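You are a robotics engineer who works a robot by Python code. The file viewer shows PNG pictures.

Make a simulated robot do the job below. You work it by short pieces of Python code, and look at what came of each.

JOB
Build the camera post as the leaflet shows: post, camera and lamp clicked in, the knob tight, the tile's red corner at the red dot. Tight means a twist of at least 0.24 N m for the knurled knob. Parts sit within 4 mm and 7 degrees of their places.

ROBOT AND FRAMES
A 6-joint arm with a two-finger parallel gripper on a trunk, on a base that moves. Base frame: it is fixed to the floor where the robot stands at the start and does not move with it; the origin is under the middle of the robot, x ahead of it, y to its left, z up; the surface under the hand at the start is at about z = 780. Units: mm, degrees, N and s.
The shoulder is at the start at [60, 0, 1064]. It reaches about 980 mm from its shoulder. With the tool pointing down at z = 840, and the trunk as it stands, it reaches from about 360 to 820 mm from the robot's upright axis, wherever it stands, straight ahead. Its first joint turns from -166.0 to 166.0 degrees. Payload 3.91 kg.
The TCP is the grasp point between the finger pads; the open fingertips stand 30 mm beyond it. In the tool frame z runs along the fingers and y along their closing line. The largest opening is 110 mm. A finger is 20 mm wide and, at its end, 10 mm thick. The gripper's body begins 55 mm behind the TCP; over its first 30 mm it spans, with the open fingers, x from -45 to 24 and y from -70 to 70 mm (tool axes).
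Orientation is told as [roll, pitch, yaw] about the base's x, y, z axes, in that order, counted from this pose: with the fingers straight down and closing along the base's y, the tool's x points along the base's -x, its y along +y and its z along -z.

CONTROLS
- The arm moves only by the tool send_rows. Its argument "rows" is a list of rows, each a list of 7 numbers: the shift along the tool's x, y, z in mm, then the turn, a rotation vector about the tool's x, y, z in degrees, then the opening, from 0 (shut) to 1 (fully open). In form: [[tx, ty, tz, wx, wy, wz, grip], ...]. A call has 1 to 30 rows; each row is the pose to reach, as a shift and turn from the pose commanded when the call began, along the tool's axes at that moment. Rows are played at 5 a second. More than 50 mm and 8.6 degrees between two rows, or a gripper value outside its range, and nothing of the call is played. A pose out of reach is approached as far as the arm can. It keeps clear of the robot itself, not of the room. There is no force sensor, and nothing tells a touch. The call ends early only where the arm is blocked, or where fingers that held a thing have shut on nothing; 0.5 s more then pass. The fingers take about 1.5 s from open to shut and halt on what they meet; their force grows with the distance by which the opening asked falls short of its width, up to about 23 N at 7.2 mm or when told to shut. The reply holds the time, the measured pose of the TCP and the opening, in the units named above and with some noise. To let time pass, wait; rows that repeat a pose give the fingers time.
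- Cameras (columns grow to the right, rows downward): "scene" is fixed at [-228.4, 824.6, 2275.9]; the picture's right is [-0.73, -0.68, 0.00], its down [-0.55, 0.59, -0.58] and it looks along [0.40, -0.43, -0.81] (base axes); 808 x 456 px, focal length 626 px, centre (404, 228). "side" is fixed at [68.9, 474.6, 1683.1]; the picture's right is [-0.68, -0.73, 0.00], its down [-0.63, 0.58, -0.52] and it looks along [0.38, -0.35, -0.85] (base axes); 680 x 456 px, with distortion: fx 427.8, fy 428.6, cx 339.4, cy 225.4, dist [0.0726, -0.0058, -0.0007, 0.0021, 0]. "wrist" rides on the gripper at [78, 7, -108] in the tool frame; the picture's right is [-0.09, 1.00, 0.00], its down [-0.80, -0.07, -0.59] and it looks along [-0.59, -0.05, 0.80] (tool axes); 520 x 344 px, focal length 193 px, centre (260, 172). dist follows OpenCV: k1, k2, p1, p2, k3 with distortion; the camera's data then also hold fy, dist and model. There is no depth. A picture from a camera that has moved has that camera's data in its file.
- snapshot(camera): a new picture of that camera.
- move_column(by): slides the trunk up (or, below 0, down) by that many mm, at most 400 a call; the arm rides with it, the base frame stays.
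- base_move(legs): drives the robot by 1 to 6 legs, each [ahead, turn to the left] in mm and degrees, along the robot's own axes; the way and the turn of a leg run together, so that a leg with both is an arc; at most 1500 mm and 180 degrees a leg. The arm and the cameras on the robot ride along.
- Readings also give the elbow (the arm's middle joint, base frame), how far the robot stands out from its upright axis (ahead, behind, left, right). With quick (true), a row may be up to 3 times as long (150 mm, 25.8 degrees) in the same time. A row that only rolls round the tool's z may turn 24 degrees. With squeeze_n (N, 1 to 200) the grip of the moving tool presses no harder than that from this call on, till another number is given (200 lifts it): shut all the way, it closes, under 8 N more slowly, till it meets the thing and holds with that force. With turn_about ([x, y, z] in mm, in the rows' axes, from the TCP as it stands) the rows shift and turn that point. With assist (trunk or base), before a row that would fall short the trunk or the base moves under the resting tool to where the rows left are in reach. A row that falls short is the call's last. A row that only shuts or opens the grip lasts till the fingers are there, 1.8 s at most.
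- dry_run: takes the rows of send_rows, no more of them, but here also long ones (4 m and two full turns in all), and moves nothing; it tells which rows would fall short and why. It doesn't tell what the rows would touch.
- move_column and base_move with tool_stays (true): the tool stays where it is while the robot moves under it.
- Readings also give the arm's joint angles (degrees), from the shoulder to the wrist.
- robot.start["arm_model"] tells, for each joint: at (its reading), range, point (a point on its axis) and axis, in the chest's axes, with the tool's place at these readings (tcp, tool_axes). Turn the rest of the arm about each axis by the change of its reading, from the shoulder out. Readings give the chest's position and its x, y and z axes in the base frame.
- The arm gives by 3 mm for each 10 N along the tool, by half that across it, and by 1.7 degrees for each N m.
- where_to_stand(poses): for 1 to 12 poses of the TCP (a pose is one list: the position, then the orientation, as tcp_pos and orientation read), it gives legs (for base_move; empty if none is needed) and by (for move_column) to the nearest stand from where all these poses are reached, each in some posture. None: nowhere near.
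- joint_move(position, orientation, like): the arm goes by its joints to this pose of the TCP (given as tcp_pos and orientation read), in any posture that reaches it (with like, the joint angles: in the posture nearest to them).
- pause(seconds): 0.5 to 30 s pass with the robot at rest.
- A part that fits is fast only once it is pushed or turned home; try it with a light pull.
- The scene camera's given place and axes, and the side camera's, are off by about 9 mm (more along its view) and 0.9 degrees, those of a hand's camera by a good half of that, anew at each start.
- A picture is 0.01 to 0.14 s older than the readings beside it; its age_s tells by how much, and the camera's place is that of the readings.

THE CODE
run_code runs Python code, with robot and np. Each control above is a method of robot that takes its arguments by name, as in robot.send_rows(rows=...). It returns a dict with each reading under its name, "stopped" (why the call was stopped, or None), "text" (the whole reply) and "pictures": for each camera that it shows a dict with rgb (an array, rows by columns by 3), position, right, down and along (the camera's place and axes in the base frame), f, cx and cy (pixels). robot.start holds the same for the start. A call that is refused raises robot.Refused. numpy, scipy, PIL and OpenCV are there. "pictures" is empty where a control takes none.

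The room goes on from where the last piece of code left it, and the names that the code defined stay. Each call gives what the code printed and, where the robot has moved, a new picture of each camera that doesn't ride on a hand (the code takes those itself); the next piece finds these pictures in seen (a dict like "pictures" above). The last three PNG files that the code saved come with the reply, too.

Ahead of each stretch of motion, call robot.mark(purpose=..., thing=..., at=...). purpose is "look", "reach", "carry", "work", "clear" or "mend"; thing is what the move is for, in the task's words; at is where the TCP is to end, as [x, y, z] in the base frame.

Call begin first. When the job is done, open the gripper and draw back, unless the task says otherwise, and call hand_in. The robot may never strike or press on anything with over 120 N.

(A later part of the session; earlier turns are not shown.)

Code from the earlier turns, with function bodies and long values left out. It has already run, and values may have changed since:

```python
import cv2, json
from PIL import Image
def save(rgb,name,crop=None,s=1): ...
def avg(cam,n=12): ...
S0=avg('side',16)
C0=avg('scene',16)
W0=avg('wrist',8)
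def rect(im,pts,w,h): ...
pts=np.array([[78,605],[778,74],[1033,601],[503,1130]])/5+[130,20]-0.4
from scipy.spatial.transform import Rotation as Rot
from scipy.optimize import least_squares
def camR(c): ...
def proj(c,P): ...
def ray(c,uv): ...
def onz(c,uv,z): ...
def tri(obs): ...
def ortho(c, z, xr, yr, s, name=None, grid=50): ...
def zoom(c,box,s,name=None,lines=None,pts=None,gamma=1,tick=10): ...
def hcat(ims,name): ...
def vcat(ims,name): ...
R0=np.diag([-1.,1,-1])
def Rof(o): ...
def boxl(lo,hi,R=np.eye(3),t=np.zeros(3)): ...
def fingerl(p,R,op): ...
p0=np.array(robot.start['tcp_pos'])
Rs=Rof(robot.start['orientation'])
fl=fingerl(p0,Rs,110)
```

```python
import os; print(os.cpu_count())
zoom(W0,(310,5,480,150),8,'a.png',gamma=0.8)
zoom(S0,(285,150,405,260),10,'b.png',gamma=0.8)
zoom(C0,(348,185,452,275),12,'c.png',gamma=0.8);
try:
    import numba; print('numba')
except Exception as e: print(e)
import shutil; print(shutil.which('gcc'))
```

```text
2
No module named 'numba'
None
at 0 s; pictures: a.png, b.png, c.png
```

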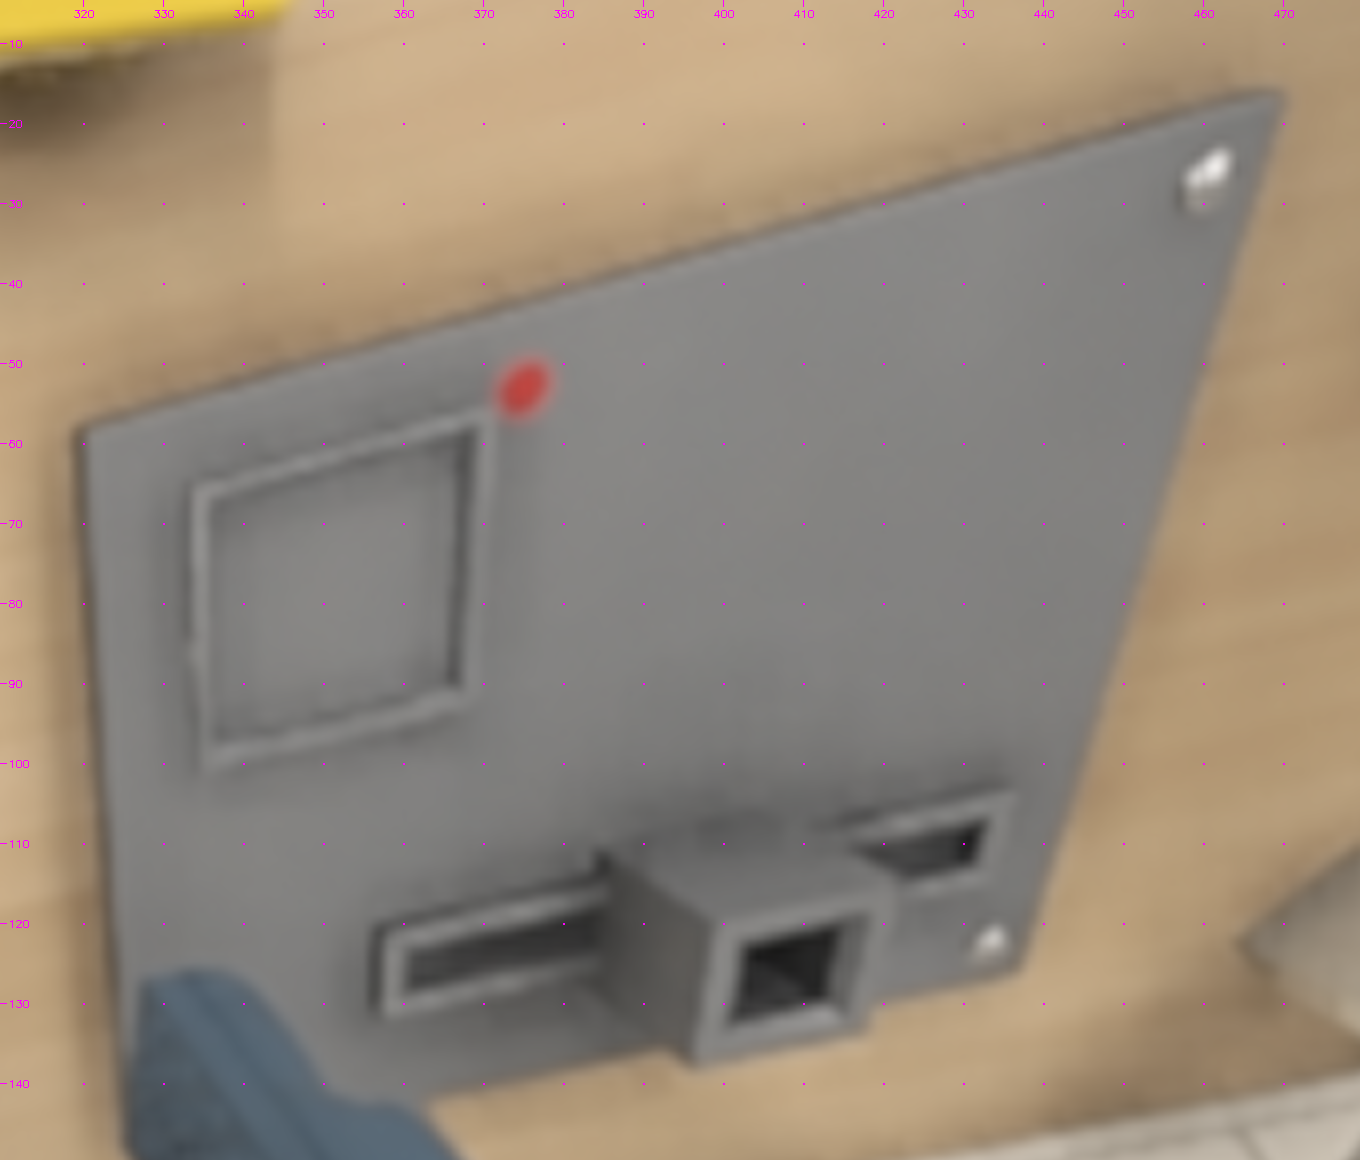

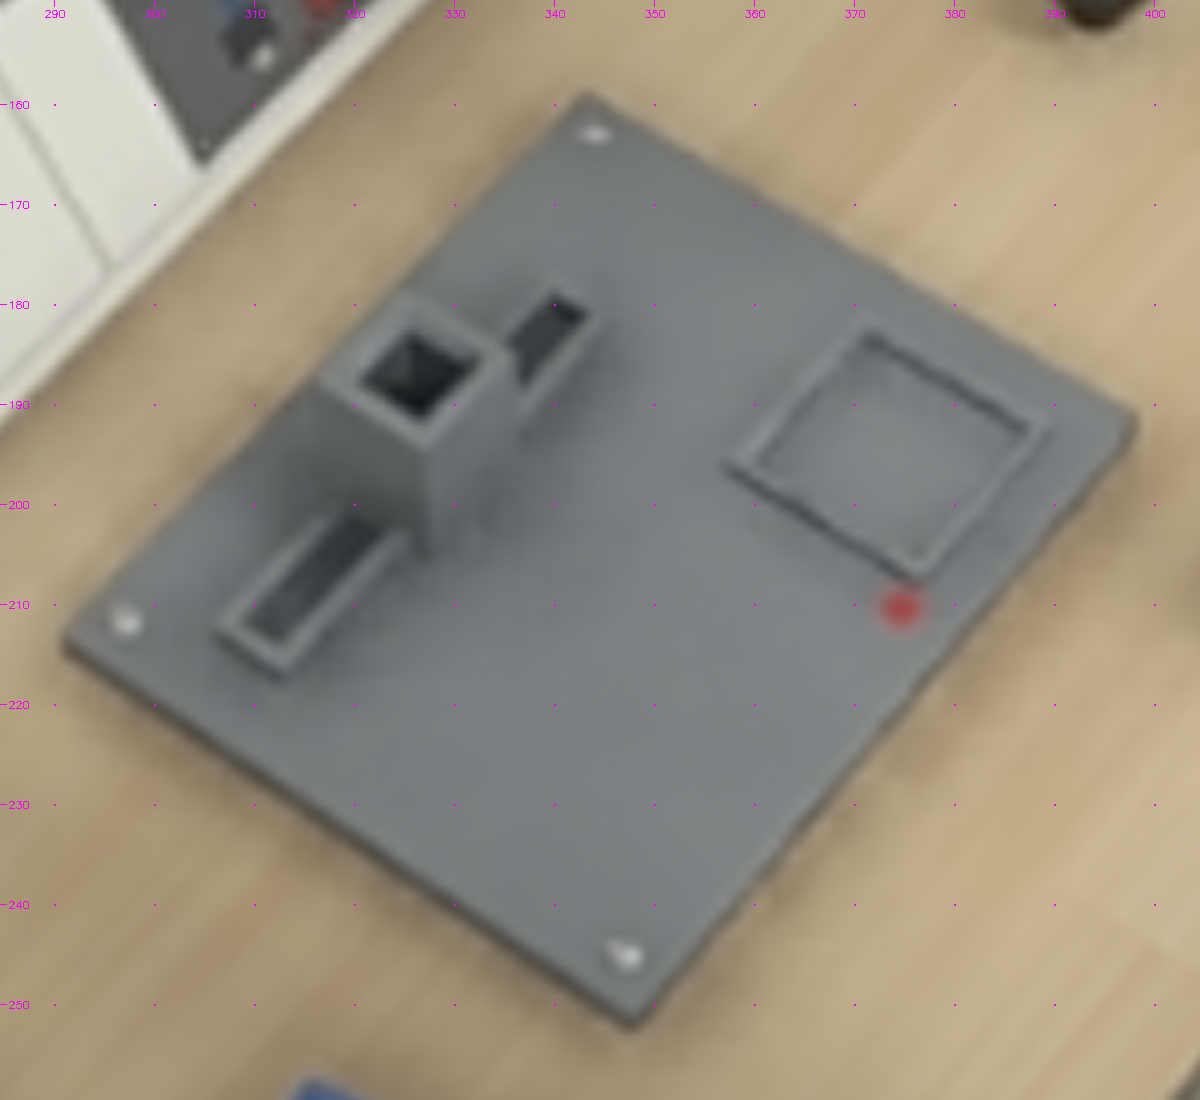

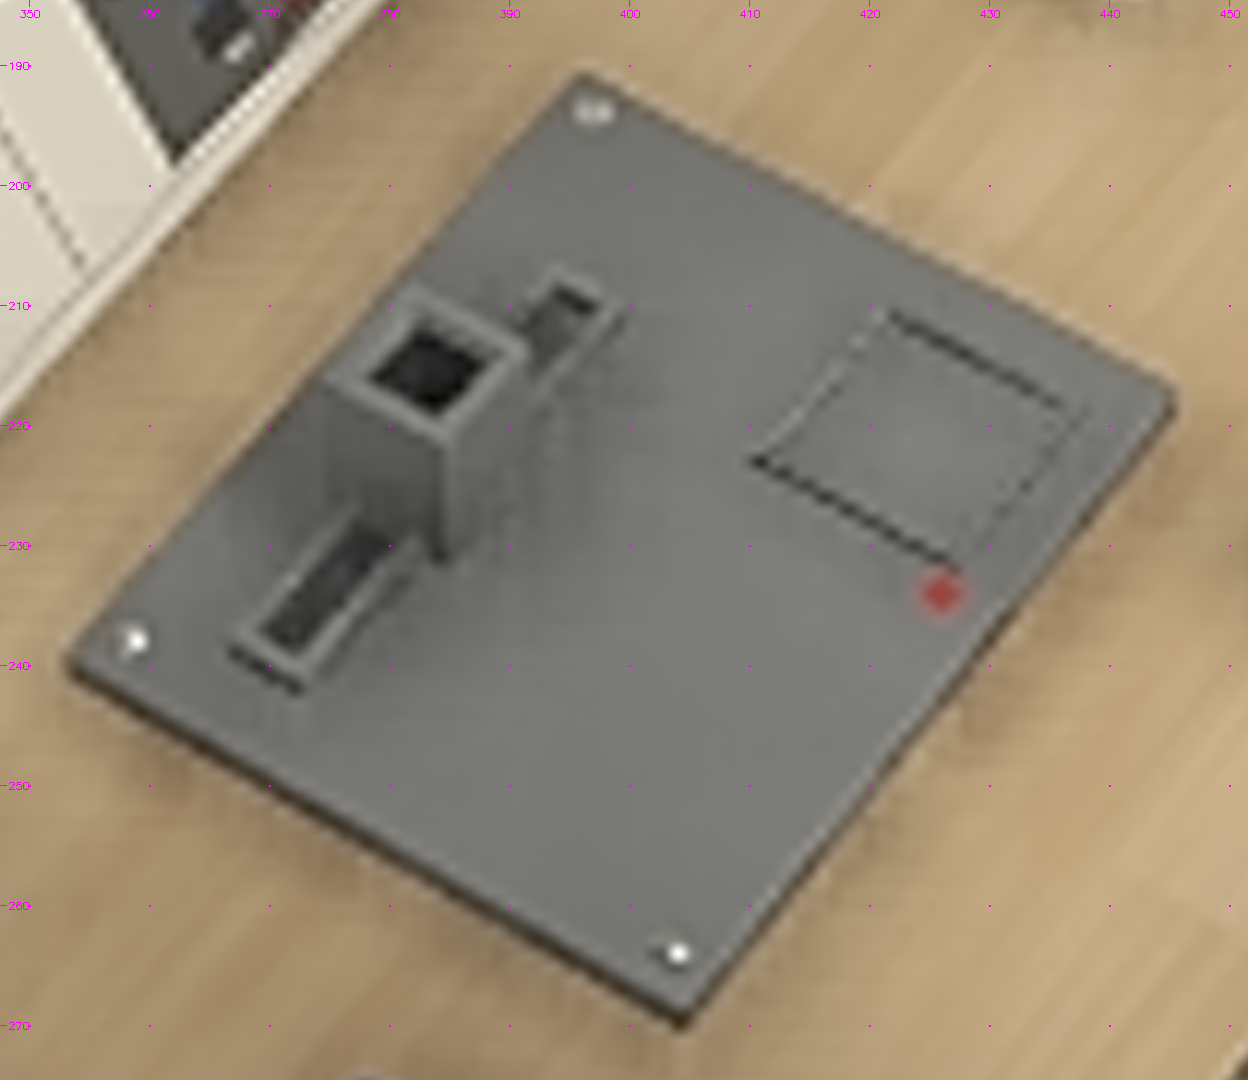

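```python
for i in range(5):
    p=robot.snapshot(camera='wrist')['pictures']['wrist']; print(p['position'],list(p['right']),list(p['along']))
def zp(x,y,box,s): return np.array([box[0]+(x+0.5)/s-0.5,box[1]+(y+0.5)/s-0.5])
bw,bs,bc=(310,5),(285,150),(348,185)
OBS={ 'dot':{'W':zp(524,390,bw,8),'S':zp(901,608,bs,10),'C':zp(941,594,bc,12)},
'pNR':{'W':zp(86,430,bw,8),'S':zp(1141,416,bs,10),'C':zp(1180,390,bc,12)},
'pNL':{'W':zp(1288,86,bw,8),'S':zp(632,1018,bs,10),'C':zp(682,1014,bc,12)},
'pFL':{'W':zp(1022,974,bw,8),'S':zp(60,636,bs,10),'C':zp(64,656,bc,12)},
'pFR':{'S':zp(585,88,bs,10),'C':zp(578,68,bc,12)},
'sock':{'W':zp(785,975,bw,8),'S':zp(418,375,bs,10),'C':zp(427,370,bc,12)},
'knob':{'W':zp(743,121,(100,100),4.5),'S':zp(692,332,(280,90),6),'C':zp(833-774,868,(435,80),9)},
'oh':{'W':zp(481,75,(100,100),4.5),'S':zp(243,776,(395,20),7),'C':zp(1103-774,750,(435,80),9)},
'leafBR':{'W':zp(937,330,(100,100),4.5),'S':zp(1033,601,(130,20),5),'C':zp(925,568,(235,80),6)},
'leafBL':{'S':zp(503,1130,(130,20),5),'C':zp(408,1135,(235,80),6)},
'leafTR':{'S':zp(778,74,(130,20),5),'C':zp(660,72,(235,80),6)},
'leafTL':{'S':zp(78,605,(130,20),5),'C':zp(54,630,(235,80),6)},
'stud':{'S':zp(226,108,(310,35),9),'C':zp(735-499,103,(365,90),11)},
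'holdNLb':{'W':zp(776,394,(100,100),4.5),'S':zp(250,852,(310,35),9),'C':zp(767-499,822,(365,90),11)},
'holdNLt':{'S':zp(252,757,(310,35),9),'C':zp(765-499,725,(365,90),11)},
}
def adj(c,d):
    q=dict(c); R=camR(c)@Rot.from_rotvec(d[3:6],degrees=True).as_matrix()
    q['position']=np.array(c['position'])+camR(c)@d[:3]; q['right'],q['down'],q['along']=R.T; return q
base={'W':W0,'S':S0,'C':C0}
names=list(OBS); X0=np.array([tri([(base[k],v) for k,v in OBS[n].items()])[0] for n in names])
fix=[('W',p0+Rs@[10,55,30],zp(1027,120,(100,100),4.5)),('W',p0+Rs@[-10,55,30],zp(1015,220,(100,100),4.5)),('W',p0+Rs@[10,-55,30],zp(406,175,(100,100),4.5)),('W',p0+Rs@[-10,-55,30],zp(432,266,(100,100),4.5)),
('S',p0+Rs@[-10,65,30],zp(109,641,(395,20),7)),('S',p0+Rs@[-10,-55,30],zp(360,449,(395,20),7)),('C',p0+Rs@[-10,65,30],zp(912-774,650,(435,80),9)),('C',p0+Rs@[-10,-55,30],zp(1168-774,444,(435,80),9))]
def res(x):
    cs={k:adj(base[k],x[6*i:6*i+6]) for i,k in enumerate('WSC')}; X=x[18:].reshape(-1,3); r=[]
    for n,P in zip(names,X):
        for k,v in OBS[n].items(): r+=list((proj(cs[k],P)-v)/0.4)
    for k,P,v in fix: r+=list((proj(cs[k],P)-v)/0.8)
    r+=list(x[:18]/np.array([3,3,3,.35,.35,.35]+[6,6,9,.6,.6,.6]*2))
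    Z=dict(zip(names,X[:,2]))
    r+=[(Z[n]-Z['dot'])/0.3 for n in('pNR','pNL','pFL','pFR')]+[(Z['holdNLb']-780)/5]
    return np.array(r)
sol=least_squares(res,np.r_[np.zeros(18),X0.ravel()]); print(sol.cost,sol.x[:18].reshape(3,6))
for n,P in zip(names,sol.x[18:].reshape(-1,3)): print(n,P)
cal0=sol.x[:18].reshape(3,6)
```

```text
[ 383.  -173.1 1152.3] [np.float64(0.0875), np.float64(0.9961), np.float64(-0.0013)] [np.float64(0.5921), np.float64(-0.0531), np.float64(-0.804)]
[ 383.  -173.1 1152.3] [np.float64(0.0875), np.float64(0.9961), np.float64(-0.0013)] [np.float64(0.5921), np.float64(-0.0531), np.float64(-0.804)]
[ 383.  -173.1 1152.3] [np.float64(0.0875), np.float64(0.9961), np.float64(-0.0013)] [np.float64(0.5921), np.float64(-0.0531), np.float64(-0.804)]
[ 383.  -173.1 1152.3] [np.float64(0.0875), np.float64(0.9961), np.float64(-0.0013)] [np.float64(0.5921), np.float64(-0.0531), np.float64(-0.804)]
[ 383.  -173.1 1152.3] [np.float64(0.0875), np.float64(0.9961), np.float64(-0.0013)] [np.float64(0.5921), np.float64(-0.0531), np.float64(-0.804)]
122.70091096974554 [[-3.19  5.48  0.37  0.6   1.45  0.65]
 [-4.88  6.02  3.4   0.44  0.58  0.7 ]
 [-1.43 12.9  22.46  0.55  0.38 -0.44]]
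dot [430.13  11.34 805.06]
pNR [429.45 -74.37 805.01]
pNL [393.94 138.47 804.96]
pFL [566.15 167.3  805.23]
pFR [603.1  -47.1  805.06]
sock [538.52  71.78 850.99]
knob [ 530.1  -169.87  821.28]
oh [ 498.15 -269.    827.81]
leafBR [661.08 -78.8  803.2 ]
leafBL [610.13 320.91 778.52]
leafTR [ 820.88  -64.71 1045.68]
leafTL [ 757.51  346.34 1040.79]
stud [ 736.79 -145.63 1017.98]
holdNLb [ 738.59 -155.85  739.8 ]
holdNLt [ 703.75 -122.28  824.36]
at 0 s; pictures: none, as the robot has not moved
```

```python
OBS['holdNLb']['W']=zp(871,376,(100,100),4.5)
sol=least_squares(res,np.r_[np.zeros(18),X0.ravel()]); print(sol.cost,sol.x[:18].reshape(3,6))
for n,P in zip(names,sol.x[18:].reshape(-1,3)): print(n,P)
cal0=sol.x[:18].reshape(3,6)
print(res(sol.x).round(1))
```

```text
10.377012826063188 [[ 0.87  3.45 -0.25 -0.13  0.08  0.16]
 [-1.22 -2.45 -8.46 -0.3   0.12  0.66]
 [-0.05 -0.39  3.88 -0.05  0.18 -0.42]]
dot [434.89  11.24 789.79]
pNR [433.97 -76.11 789.77]
pNL [398.5  139.57 789.67]
pFL [574.83 169.3  789.84]
pFR [611.17 -47.63 789.79]
sock [545.43  72.8  838.32]
knob [ 539.67 -175.38  802.55]
oh [ 509.97 -283.23  800.38]
leafBR [673.62 -81.4  786.12]
leafBL [611.18 330.63 777.16]
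leafTR [ 824.99  -60.38 1043.49]
leafTL [ 761.66  353.63 1041.86]
stud [ 740.04 -141.75 1015.25]
holdNLb [ 705.67 -115.04  780.63]
holdNLt [ 706.49 -116.79  819.23]
[-0.6 -0.1 -0.1  0.5 -0.5  0.3 -0.1 -0.4 -0.3 -0.1 -0.2 -0.5  0.7  0.4  0.5 -0.3  0.5 -0.4 -0.4 -0.3 -0.3 -0.1 -0.2  0.3 -0.1  0.1  0.1 -0.1 -0.  -0.2 -0.4
 -0.3  0.3  0.1  0.1  0.9  0.5 -0.4  0.4  1.5  0.1  0.4  0.6  0.2 -0.1  0.3  0.   0.5  0.3  0.9  0.  -0.5 -0.1 -0.2  0.1  0.3  0.1 -0.  -0.1  0.1 -0.   0.1
  0.  -0.2  0.4 -0.1 -0.5  0.2  0.1 -0.7 -0.3 -0.2 -0.1 -0.6 -0.5  0.3  0.5 -0.3  0.2  0.3 -0.1  0.6 -0.8 -0.9  0.7 -0.1 -0.1 -0.6 -0.2  0.1 -0.1 -0.3 -0.5
 -0.3  0.3  1.1 -0.1 -0.4  0.2  0.5 -0.2 -0.4 -0.9 -0.5  0.2  1.1 -0.  -0.1  0.4 -0.1  0.3 -0.7 -0.1 -0.4  0.2 -0.   0.1]
at 0 s; pictures: none, as the robot has not moved
```

```python
from scipy.spatial.transform import Slerp
AM=robot.start['arm_model']; CH=np.array(robot.start['chest position'])
def fk(q,ch=None):
    R=np.eye(3);t=np.zeros(3); pts=[]
    for i in range(7):
        a=np.array(AM['axis'][i]); p=np.array(AM['point'][i]); pts.append(R@p+t)
        if not a.any(): continue
        Ri=Rot.from_rotvec(a/np.linalg.norm(a)*(q[i]-AM['at'][i]),degrees=True).as_matrix()
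        t=R@(p-Ri@p)+t; R=R@Ri
    c=CH if ch is None else np.array(ch)
    return R@np.array(AM['tcp'])+t+c, R@np.array(AM['tool_axes']).T, np.array(pts)+c
def ik(p,R,q0):
    idx=[0,1,3,4,5,6]
    def f(x):
        q=np.zeros(7);q[idx]=x; a,b,_=fk(q); return np.r_[a-p,200*Rot.from_matrix(b.T@R).as_rotvec()]
    s=least_squares(f,np.array(q0,float)[idx]); q=np.zeros(7);q[idx]=s.x; return q,s.cost
def Ry(psi,tilt=0):
    # tilt>0: hand leans toward its camera side (camera low); tilt<0: camera on top
    return Rot.from_euler('z',psi,degrees=True).as_matrix()@Rot.from_euler('y',-tilt,degrees=True).as_matrix()@R0
def Rz(a): return Rot.from_euler('z',a,degrees=True).as_matrix()
ST={'p':np.array([460.9,-180.0,1043.4]),'psi':0.,'tilt':0.,'g':110.,'last':robot.start}
LOG=[]
def plan(wps,T=0.6):
    # wps: dicts p,psi,tilt,g,v (mm/s),w (deg/s),t (least seconds)
    cur=np.r_[ST['p'],ST['psi'],ST['tilt'],ST['g']]; K=[cur];ts=[0]
    for w in wps:
        n=K[-1].copy()
        if 'p' in w:n[:3]=w['p']
        for i,k in((3,'psi'),(4,'tilt'),(5,'g')):
            if k in w:n[i]=w[k]
        d=n-K[-1]; ts.append(ts[-1]+max(np.linalg.norm(d[:3])/w.get('v',200),np.hypot(d[3],d[4])/w.get('w',40),abs(d[5])/70,w.get('t',0.01)));K.append(n)
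    K=np.array(K);ts=np.array(ts); n=int(np.ceil((ts[-1]+T)/0.2-1e-6)); ts=ts*(n*0.2-T)/ts[-1]
    out=[]
    for i in range(1,n+1):
        tt=np.linspace(i*0.2-T,i*0.2,61); out.append([np.interp(tt,ts,K[:,j]).mean() for j in range(6)])
    out[-1]=K[-1]; return np.array(out)
def torows(P):
    Rc=Ry(ST['psi'],ST['tilt']); rows=[]
    for k in P:
        rows.append([float(v) for v in np.r_[Rc.T@(k[:3]-ST['p']),Rot.from_matrix(Rc.T@Ry(k[3],k[4])).as_rotvec(degrees=True),np.clip(k[5]/110,0,1)]])
    return rows
def check(wps,T=0.6,show=False):
    P=plan(wps,T); q=np.array(ST['last']['joint angles']); Q=[]
    for k in P:
        q,c=ik(k[:3],Ry(k[3],k[4]),q); Q.append(q)
        if c>1: print('unreachable',k)
        if show: print(k,q)
    Q=np.array(Q); print(len(P),'rows; q min',Q.min(0),'max',Q.max(0),'end',Q[-1],'max step',np.abs(np.diff(Q,axis=0)).max(0) if len(Q)>1 else 0); return P
def report(r):
    R=Ry(ST['psi'],ST['tilt']); e=np.array(r['tcp_pos'])-ST['p']; eo=Rot.from_matrix(Rof(r['orientation'])@R.T).as_rotvec(degrees=True)
    pf,Rf,_=fk(r['joint angles'],r['chest position'])
    print('t',r['clock'],'cmd',ST['p'],round(ST['psi'],1),round(ST['tilt'],1),'| err',e,'rot',eo,'| fk err',pf-ST['p'],'| open',r['opening'],'stopped',r['stopped'],'| q',r['joint angles'],'chest',r['chest position'])
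def go(wps,T=0.6,**kw):
    P=plan(wps,T); nc=int(np.ceil(len(P)/30))
    for ch in np.array_split(P,nc):
        r=robot.send_rows(rows=torows(ch),**kw); k=ch[-1]
        ST.update(p=k[:3].copy(),psi=float(k[3]),tilt=float(k[4]),g=float(k[5]),last=r); LOG.append((k.copy(),{a:b for a,b in r.items() if a!='pictures'}))
        if r['stopped']: print(r['text']); break
    report(r); return r
def grip(g,n=1,**kw):
    r=robot.send_rows(rows=[[0,0,0,0,0,0,g/110]]*n,**kw); ST.update(g=float(g),last=r); LOG.append((np.r_[ST['p'],ST['psi'],ST['tilt'],g],{a:b for a,b in r.items() if a!='pictures'})); report(r); return r
wp=[dict(p=[738,-140,1068],psi=9.5,g=55)]
P=check(wp,show=True)
print(robot.dry_run(rows=torows(P))['text'])
```

```text
[ 466.86 -179.14 1043.93    0.2     0.    108.82] [ 23.67  13.21   0.   114.36   0.    52.42 -23.88]
[ 484.18 -176.64 1045.47    0.8     0.    105.38] [ 22.52  14.96   0.   111.6    0.    53.44 -23.32]
[ 512.86 -172.5  1048.01    1.78    0.     99.69] [ 20.76  17.91   0.   106.82   0.    55.26 -22.55]
[ 547.49 -167.5  1051.09    2.97    0.     92.81] [ 18.88  21.62   0.   100.67   0.    57.71 -21.86]
[ 582.13 -162.5  1054.16    4.16    0.     85.94] [ 17.21  25.49   0.    94.03   0.    60.48 -21.37]
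[ 616.77 -157.5  1057.24    5.34    0.     79.06] [ 15.72  29.6    0.    86.8    0.    63.59 -21.07]
[ 651.41 -152.5  1060.31    6.53    0.     72.19] [ 14.39  34.03   0.    78.81   0.    67.15 -20.93]
[ 686.04 -147.5  1063.39    7.72    0.     65.31] [ 13.19  38.92   0.    69.79   0.    71.29 -20.92]
[ 714.72 -143.36 1065.93    8.7     0.     59.62] [ 12.29  43.51   0.    61.13   0.01  75.36 -20.99]
[ 732.04 -140.86 1067.47    9.3     0.     56.18] [ 11.78  46.65   0.    55.11   0.01  78.24 -21.08]
[ 738.  -140.  1068.     9.5    0.    55. ] [ 11.61  47.83   0.    52.84   0.01  79.33 -21.11]
11 rows; q min [ 11.61  13.21   0.    52.84   0.    52.42 -23.88] max [ 23.67  47.83   0.   114.36   0.01  79.33 -20.92] end [ 11.61  47.83   0.    52.84   0.01  79.33 -21.11] max step [1.89 4.89 0.   9.03 0.   4.14 0.77]
every row is in reach
at 0 s; pictures: scene, side
```

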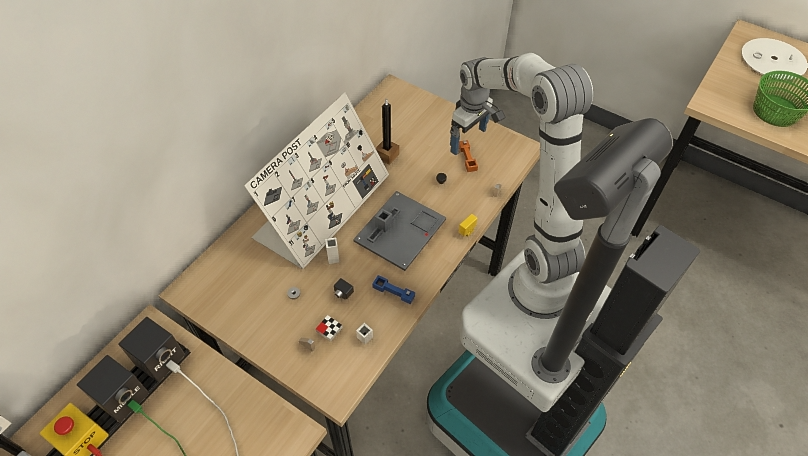

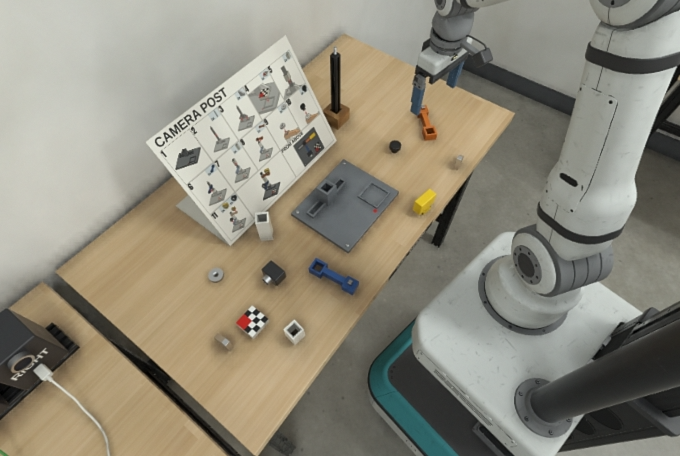

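```python
V={}
def shot(name,n=10):
    r=ST['last']; d={}
    for k,cam,m in(('W','wrist',n),('S','side',3),('C','scene',3)):
        c=avg(cam,m); c['k']=k; d[k]=c
    d.update(p=np.array(r['tcp_pos']),R=Rof(r['orientation']),op=r['opening'],pc=ST['p'].copy(),Rc=Ry(ST['psi'],ST['tilt']),q=r['joint angles'],ch=r['chest position'],cha=r['chest axes'])
    V[name]=d; return d
W0['k']='W';S0['k']='S';C0['k']='C'
V['start']=dict(W=W0,S=S0,C=C0,p=p0,R=Rs,op=110.,pc=ST['p'].copy(),Rc=Ry(0),q=robot.start['joint angles'],ch=robot.start['chest position'],cha=robot.start['chest axes'])
robot.mark(purpose='reach',thing='post',at=[738,-140,985])
r=go(wp); print(r['text'])
d=shot('post_pre'); zoom(d['W'],(0,0,520,344),3,'a.png',tick=20,gamma=.8)
zoom(d['W'],(200,40,330,190),8,'b.png',gamma=.6);
```

```text
t 2.7 cmd [ 738. -140. 1068.] 9.5 0.0 | err [ 0.8  3.  -1.7] rot [ 0.13 -0.18 -0.2 ] | fk err [-0.51  0.67 -2.17] | open 55.9 stopped None | q [11.6, 47.6, 0.0, 53.6, 0.1, 78.7, -20.9] chest [0.2, -0.6, 1063.7]
clock: 2.7
tcp_pos: [738.8, -137.0, 1066.3]
orientation: [0.1, -0.2, 9.3]
opening: 55.9
joint angles: [11.6, 47.6, 0.0, 53.6, 0.1, 78.7, -20.9]
elbow: [373.7, -64.8, 1305.0]
joints allow a turn about the tool's z of: [190.0, -150.0]
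trunk travel left (down, up): [-489.0, 121.0]
robot x, y, heading: [1.8, -2.5, 0.2]
stands out: [785.0, 260.0, 263.0, 263.0]
chest position: [0.2, -0.6, 1063.7]
chest axes: [[1.0, 0.0, -0.0004], [0.0, 1.0, 0.0], [0.0004, 0.0, 1.0]]
at 3 s; pictures: scene, side, a.png, b.png
```

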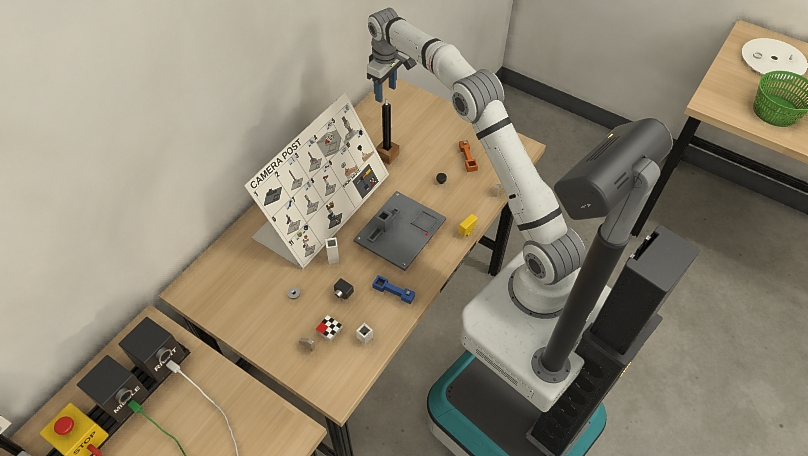

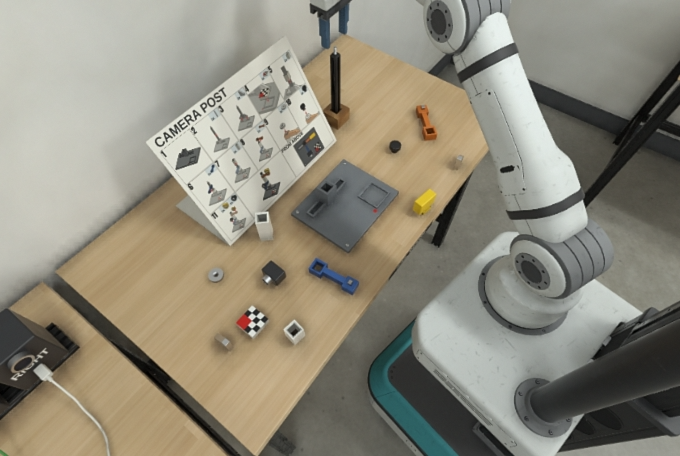

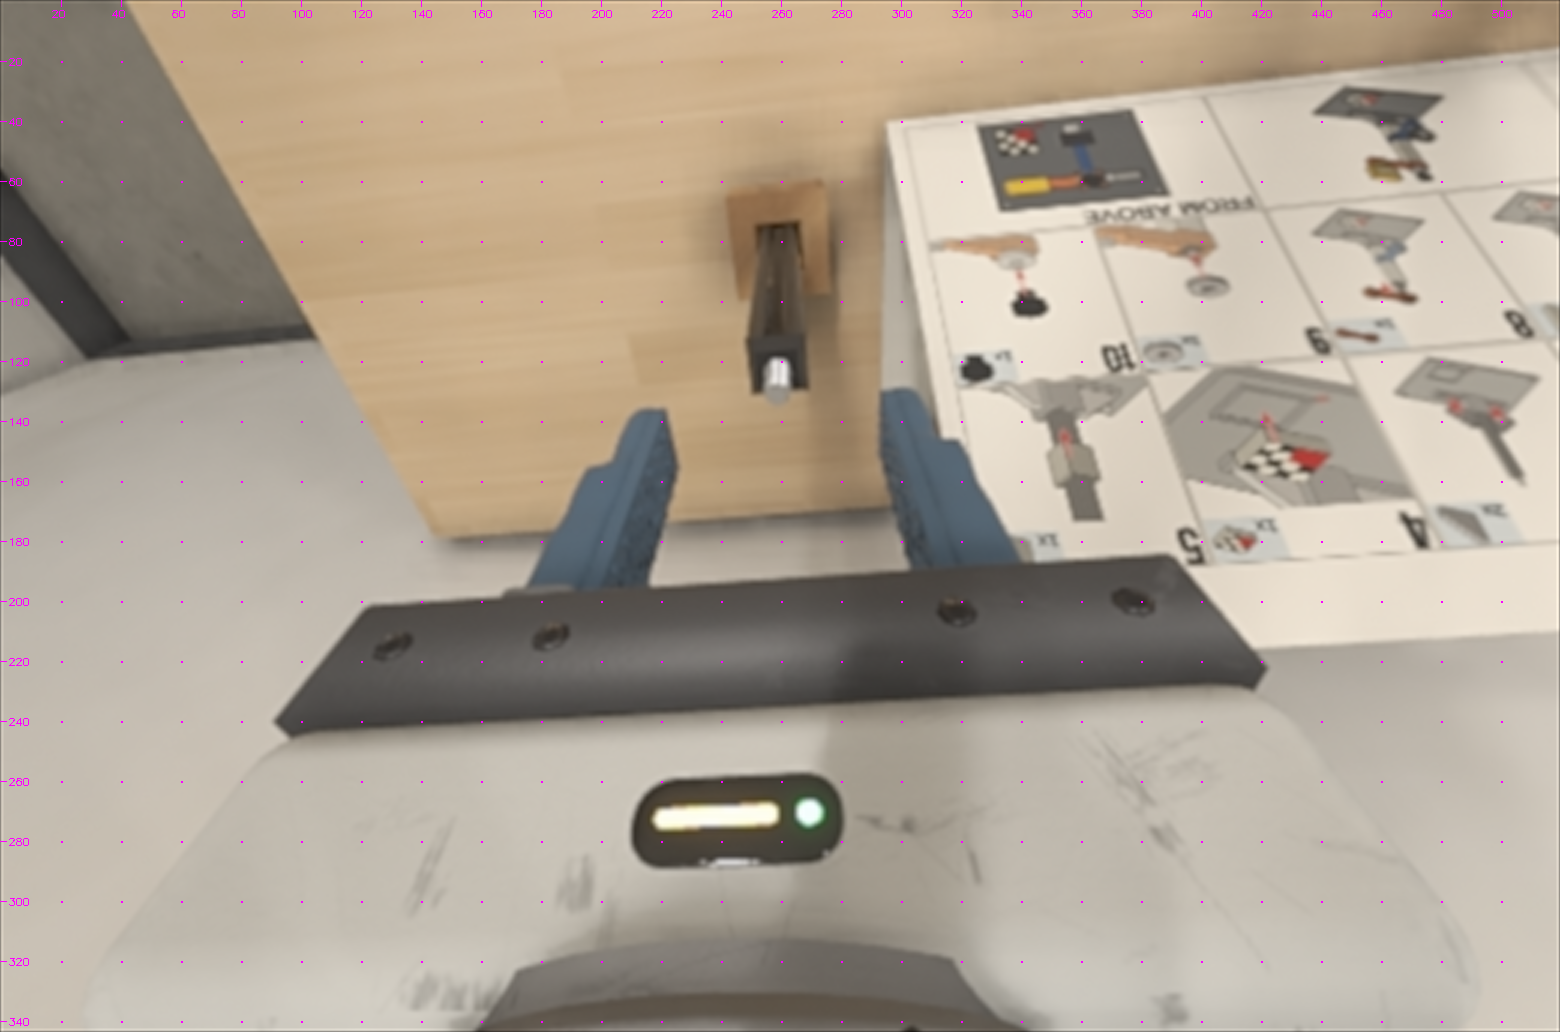

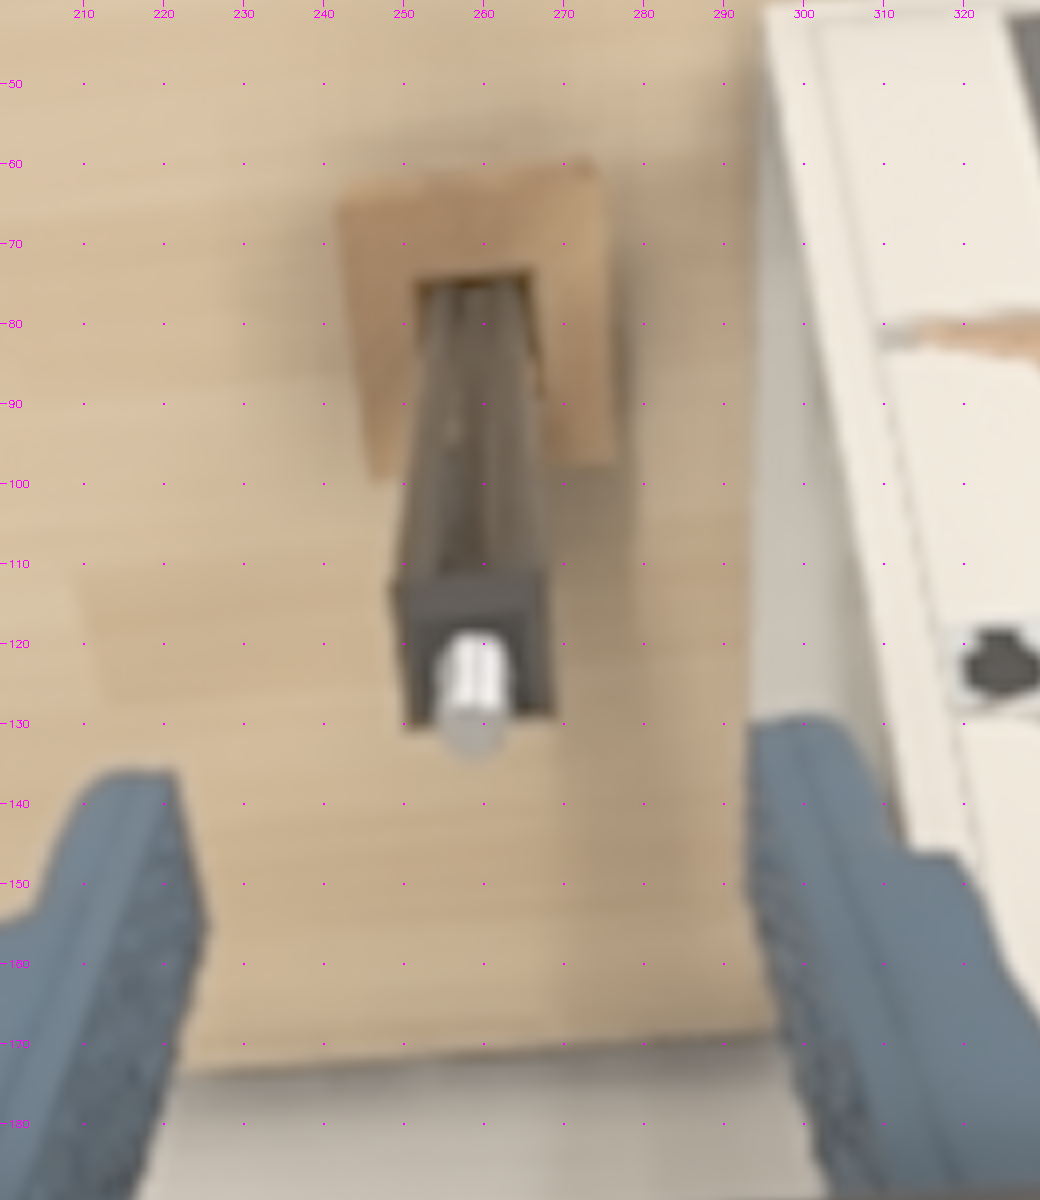

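```python
CAL={k:cal0[i].copy() for i,k in enumerate('WSC')}
def cc(c): return adj(c,CAL[c['k']])
im=zoom(d['W'],(290,10,520,200),6,None,tick=0,gamma=1.0); Image.fromarray(im[::-1,::-1]).save('a.png')
w=cc(d['W']); s=cc(d['S']); c=cc(d['C'])
b=(200,40)
print('cam in tool', d['R'].T@(d['W']['position']-d['p']), d['R'].T@camR(d['W']), Rs.T@(W0['position']-p0))
print('stud',tri([(w,zp(473,730,b,8)),(s,OBS['stud']['S']),(c,OBS['stud']['C'])]))
print('leafBR',tri([(w,zp(762,5,b,8)),(cc(W0),OBS['leafBR']['W']),(s,OBS['leafBR']['S']),(c,OBS['leafBR']['C'])]))
for z in (990,1000,1005):
    Q=np.array([onz(w,zp(x,y,b,8),z) for x,y in[(389,578),(549,566),(556,718),(406,731)]]); print(z,Q.mean(0),np.linalg.norm(Q-np.roll(Q,1,0),axis=1))
for z in (820,):
    Q=np.array([onz(w,zp(x,y,b,8),z) for x,y in[(334,207),(607,183),(615,461),(371,484),(414,277),(534,267)]]); print(z,Q,Q[:4].mean(0))
fl=fingerl(d['p'],d['R'],d['op'])
zoom(w,(200,100,330,190),8,'b.png',gamma=.6,lines=fl)
hcat([zoom(s,(305,0,365,70),10,lines=fl,gamma=.7),zoom(c,(360,55,415,120),11,lines=fl,gamma=.7)],'c.png');
```

```text
cam in tool [  78.81    6.67 -109.06] [[-0.09 -0.8  -0.59]
 [ 1.   -0.07 -0.05]
 [ 0.   -0.6   0.8 ]] [  78.02    6.85 -108.62]
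stud (array([ 735.06, -137.22, 1020.74]), [array([-0. ,  0.3]), array([ 0.2, -0.2]), array([-0.1,  0.2])])
leafBR (array([674.47, -81.29, 785.51]), [array([-0.4, -0.8]), array([-0. ,  0.3]), array([-0.1,  0.4]), array([-0.2, -0.2])])
990 [ 738.2  -136.74  990.  ] [20.39 19.71 20.05 19.68]
1000 [ 734.15 -137.03 1000.  ] [19.3  18.66 18.98 18.63]
1005 [ 732.12 -137.18 1005.  ] [18.76 18.13 18.45 18.1 ]
820 [[ 714.62 -167.15  820.  ]
 [ 706.31 -111.9   820.  ]
 [ 760.64 -103.44  820.  ]
 [ 769.6  -157.92  820.  ]
 [ 726.43 -150.2   820.  ]
 [ 722.74 -125.26  820.  ]] [ 737.79 -135.1   820.  ]
at 3 s; pictures: a.png, b.png, c.png
```

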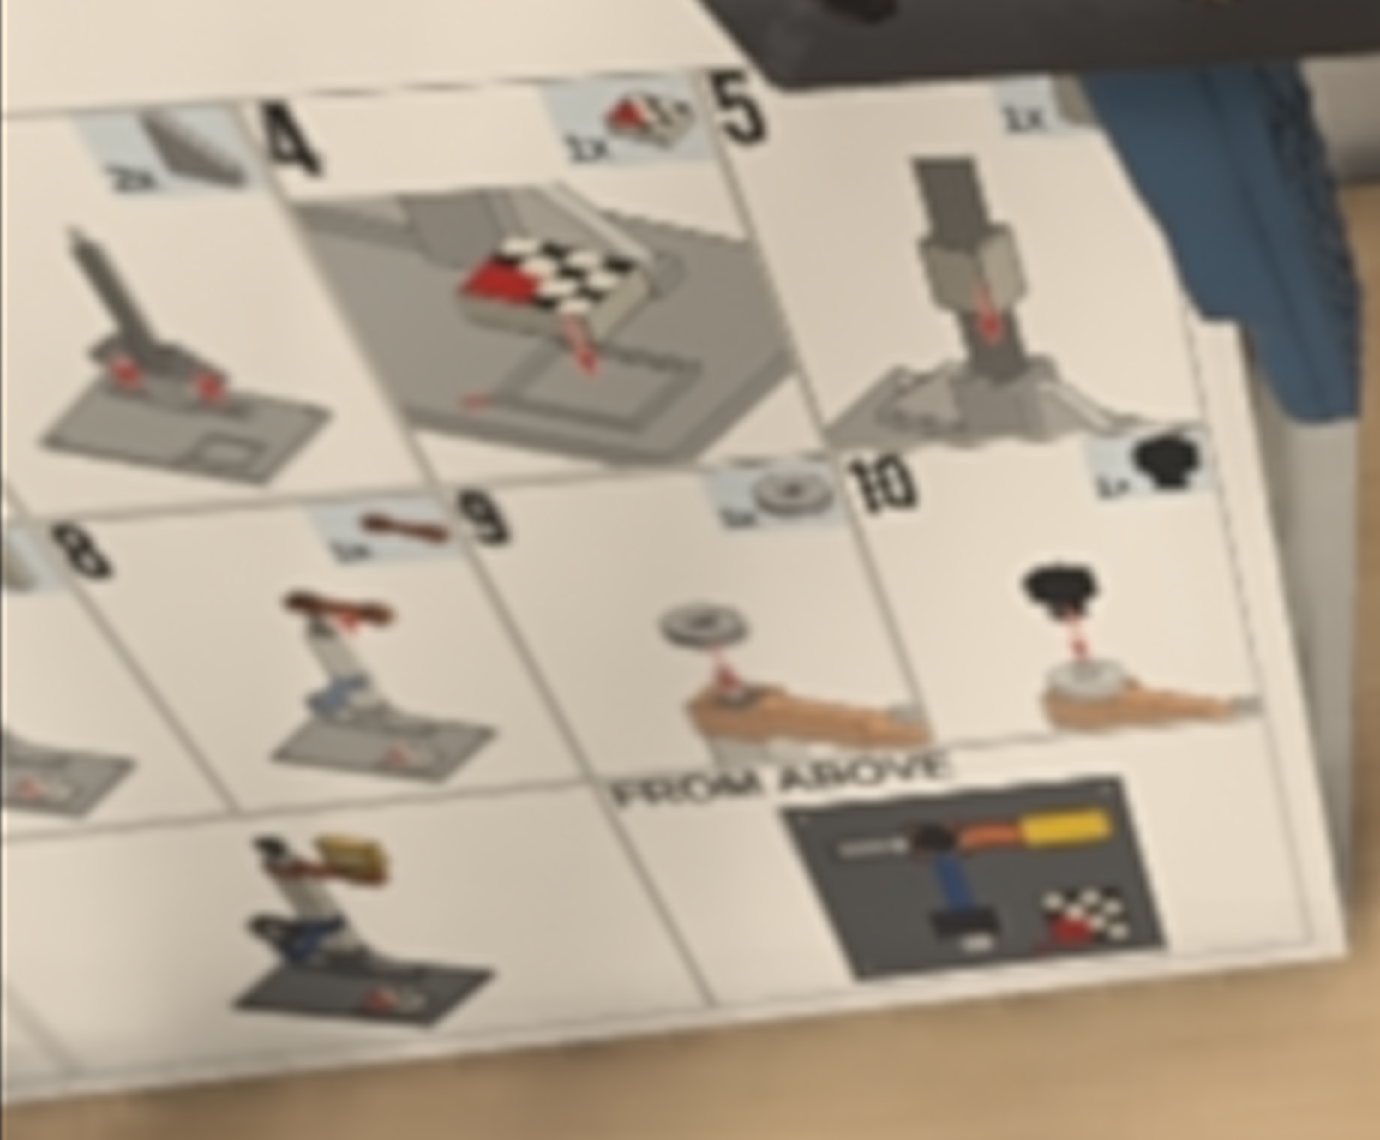

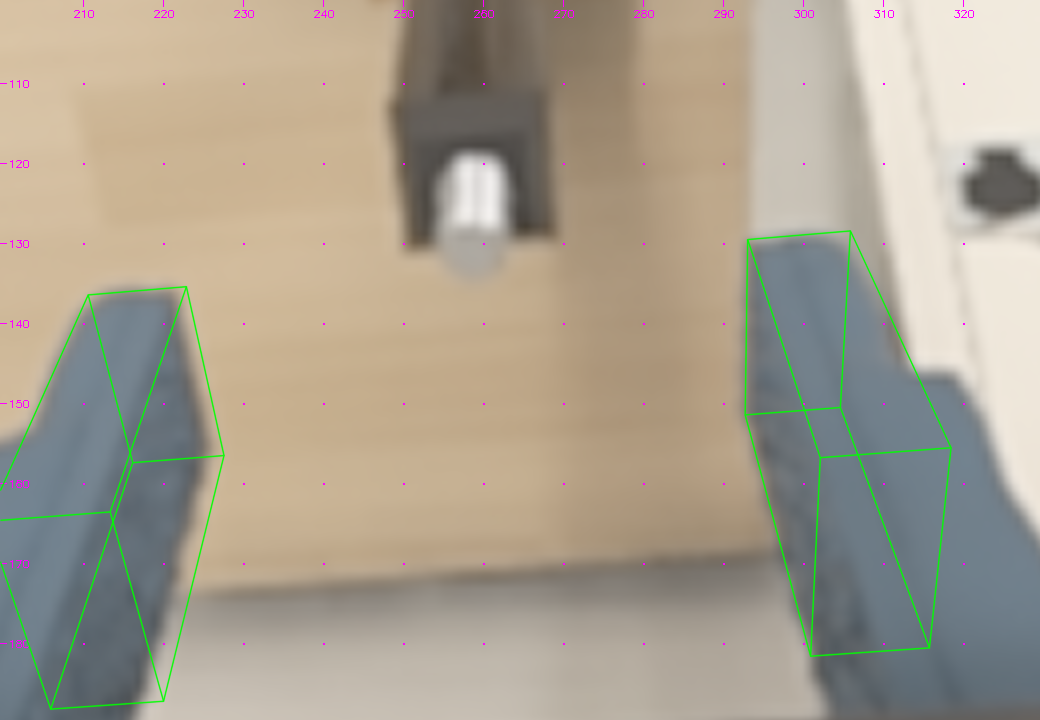

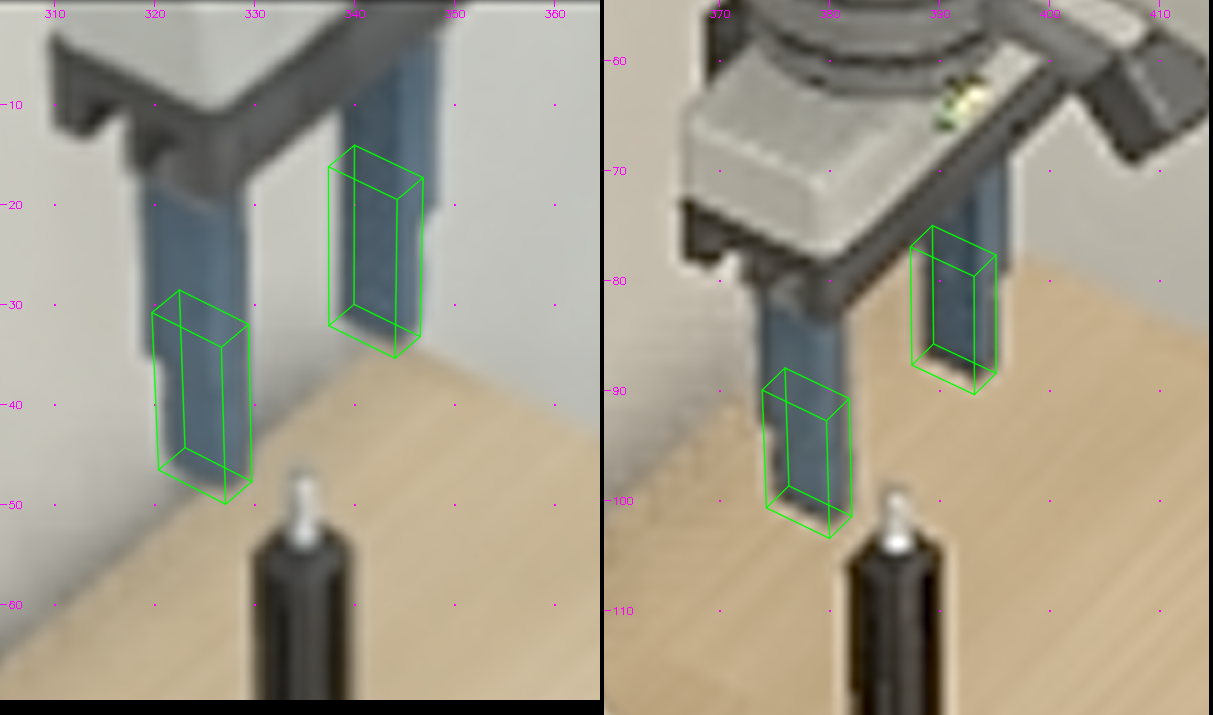

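```python
robot.mark(purpose='reach',thing='post',at=[736.5,-139.2,982])
r=go([dict(p=[736.5,-139.2,982],g=36,v=120)])
d=shot('post_at'); zoom(d['W'],(190,60,330,210),7,'a.png',gamma=.7);
MT=Rs.T@(W0['position']-p0); MR=Rs.T@camR(W0)
def campose(c): 
    R=camR(c)@MR.T; return c['position']-R@MT,R
print(campose(d['W'])[0])
```

```text
t 4.6 cmd [ 736.5 -139.2  982. ] 9.5 0.0 | err [ 0.4 -0.5 -0.1] rot [ 0.13 -0.18 -0.2 ] | fk err [ 0.   -1.32 -0.23] | open 35.6 stopped None | q [11.7, 50.5, 0.0, 61.3, 0.1, 68.0, -21.0] chest [0.0, -0.7, 1063.7]
[ 737.1  -139.1   982.02]
at 5 s; pictures: scene, side, a.png
```

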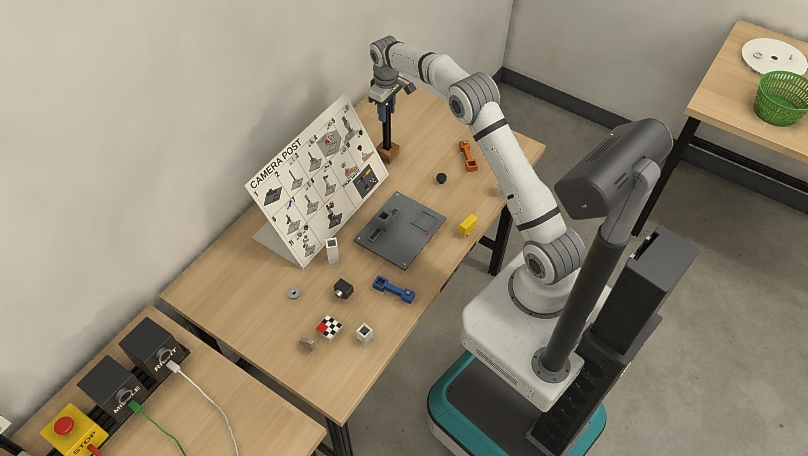

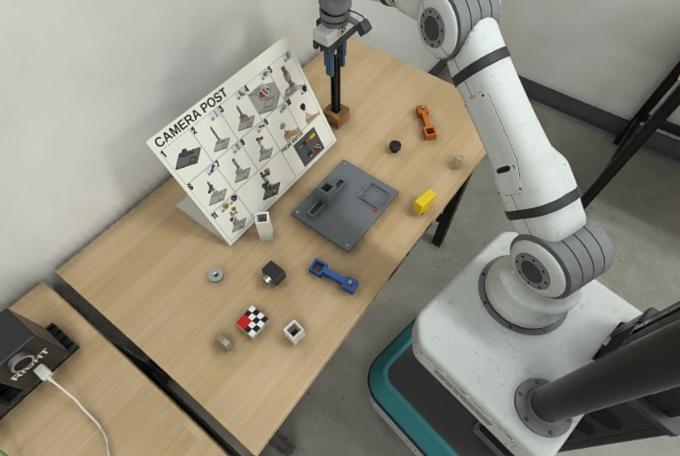

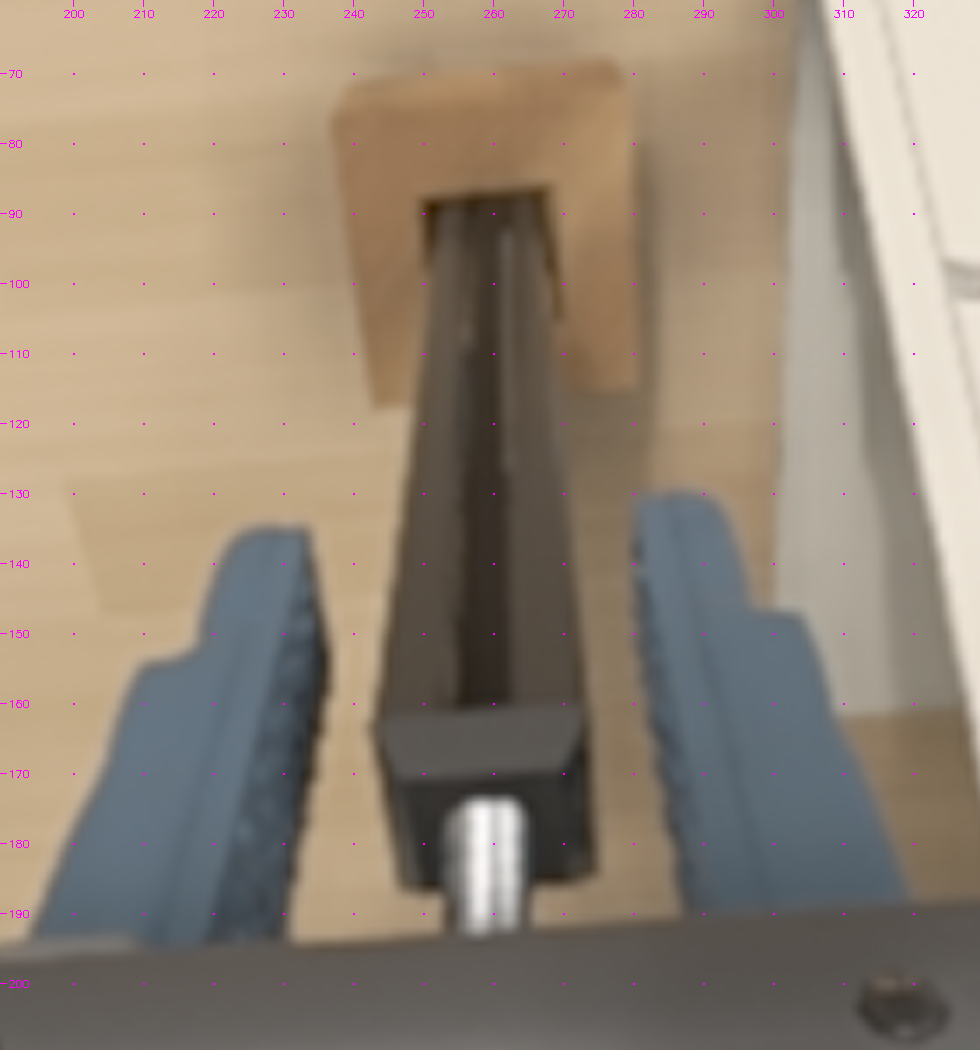

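```python
def wcam(p,R,c=None):
    q=dict(c if c is not None else W0); q['position']=p+R@MT; q['right'],q['down'],q['along']=(R@MR).T; return adj(q,CAL['W'])
wt=wcam(np.zeros(3),np.eye(3))
b=(190,60)
for z in (0,-5,-10,-15):
    A=onz(wt,zp(373,716,b,7),z);B=onz(wt,zp(586,701,b,7),z); print(z,A,B,np.linalg.norm(A-B))
w1=wcam(V['post_pre']['pc']+[0,0.7,-1.7],V['post_pre']['R']); w2=wcam(d['pc'],d['R'])
print(tri([(w1,zp(389,578,(200,40),8)),(w2,zp(373,716,b,7))]),tri([(w1,zp(549,566,(200,40),8)),(w2,zp(586,701,b,7))]))
r=grip(0)
d=shot('post_grip'); zoom(d['W'],(190,60,330,210),7,'a.png',gamma=.7);print(campose(d['W'])[0])
```

```text
0 [  2.8  -10.39   0.  ] [ 2.73 10.58 -0.  ] 20.972053042268403
-5 [ 6.07 -9.59 -5.  ] [ 6.01 10.44 -5.  ] 20.026216752998835
-10 [  9.34  -8.78 -10.  ] [  9.28  10.3  -10.  ] 19.08038046372926
-15 [ 12.61  -7.97 -15.  ] [ 12.56  10.16 -15.  ] 18.134544174459688
(array([ 727.91, -149.68,  993.04]), [array([0.3, 0. ]), array([-0.5, -0.1])]) (array([ 724.98, -130.8 ,  993.05]), [array([ 0.1, -0. ]), array([-0.2,  0. ])])
t 5.3 cmd [ 736.5 -139.2  982. ] 9.5 0.0 | err [ 0.6 -0.4 -0.5] rot [ 0.23 -0.16 -0.2 ] | fk err [ 0.49 -1.39 -0.81] | open 20.0 stopped None | q [11.7, 50.6, 0.0, 61.2, 0.1, 68.0, -21.1] chest [0.1, -0.7, 1063.7]
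[ 737.35 -138.99  981.59]
at 5 s; pictures: scene, side, a.png
```

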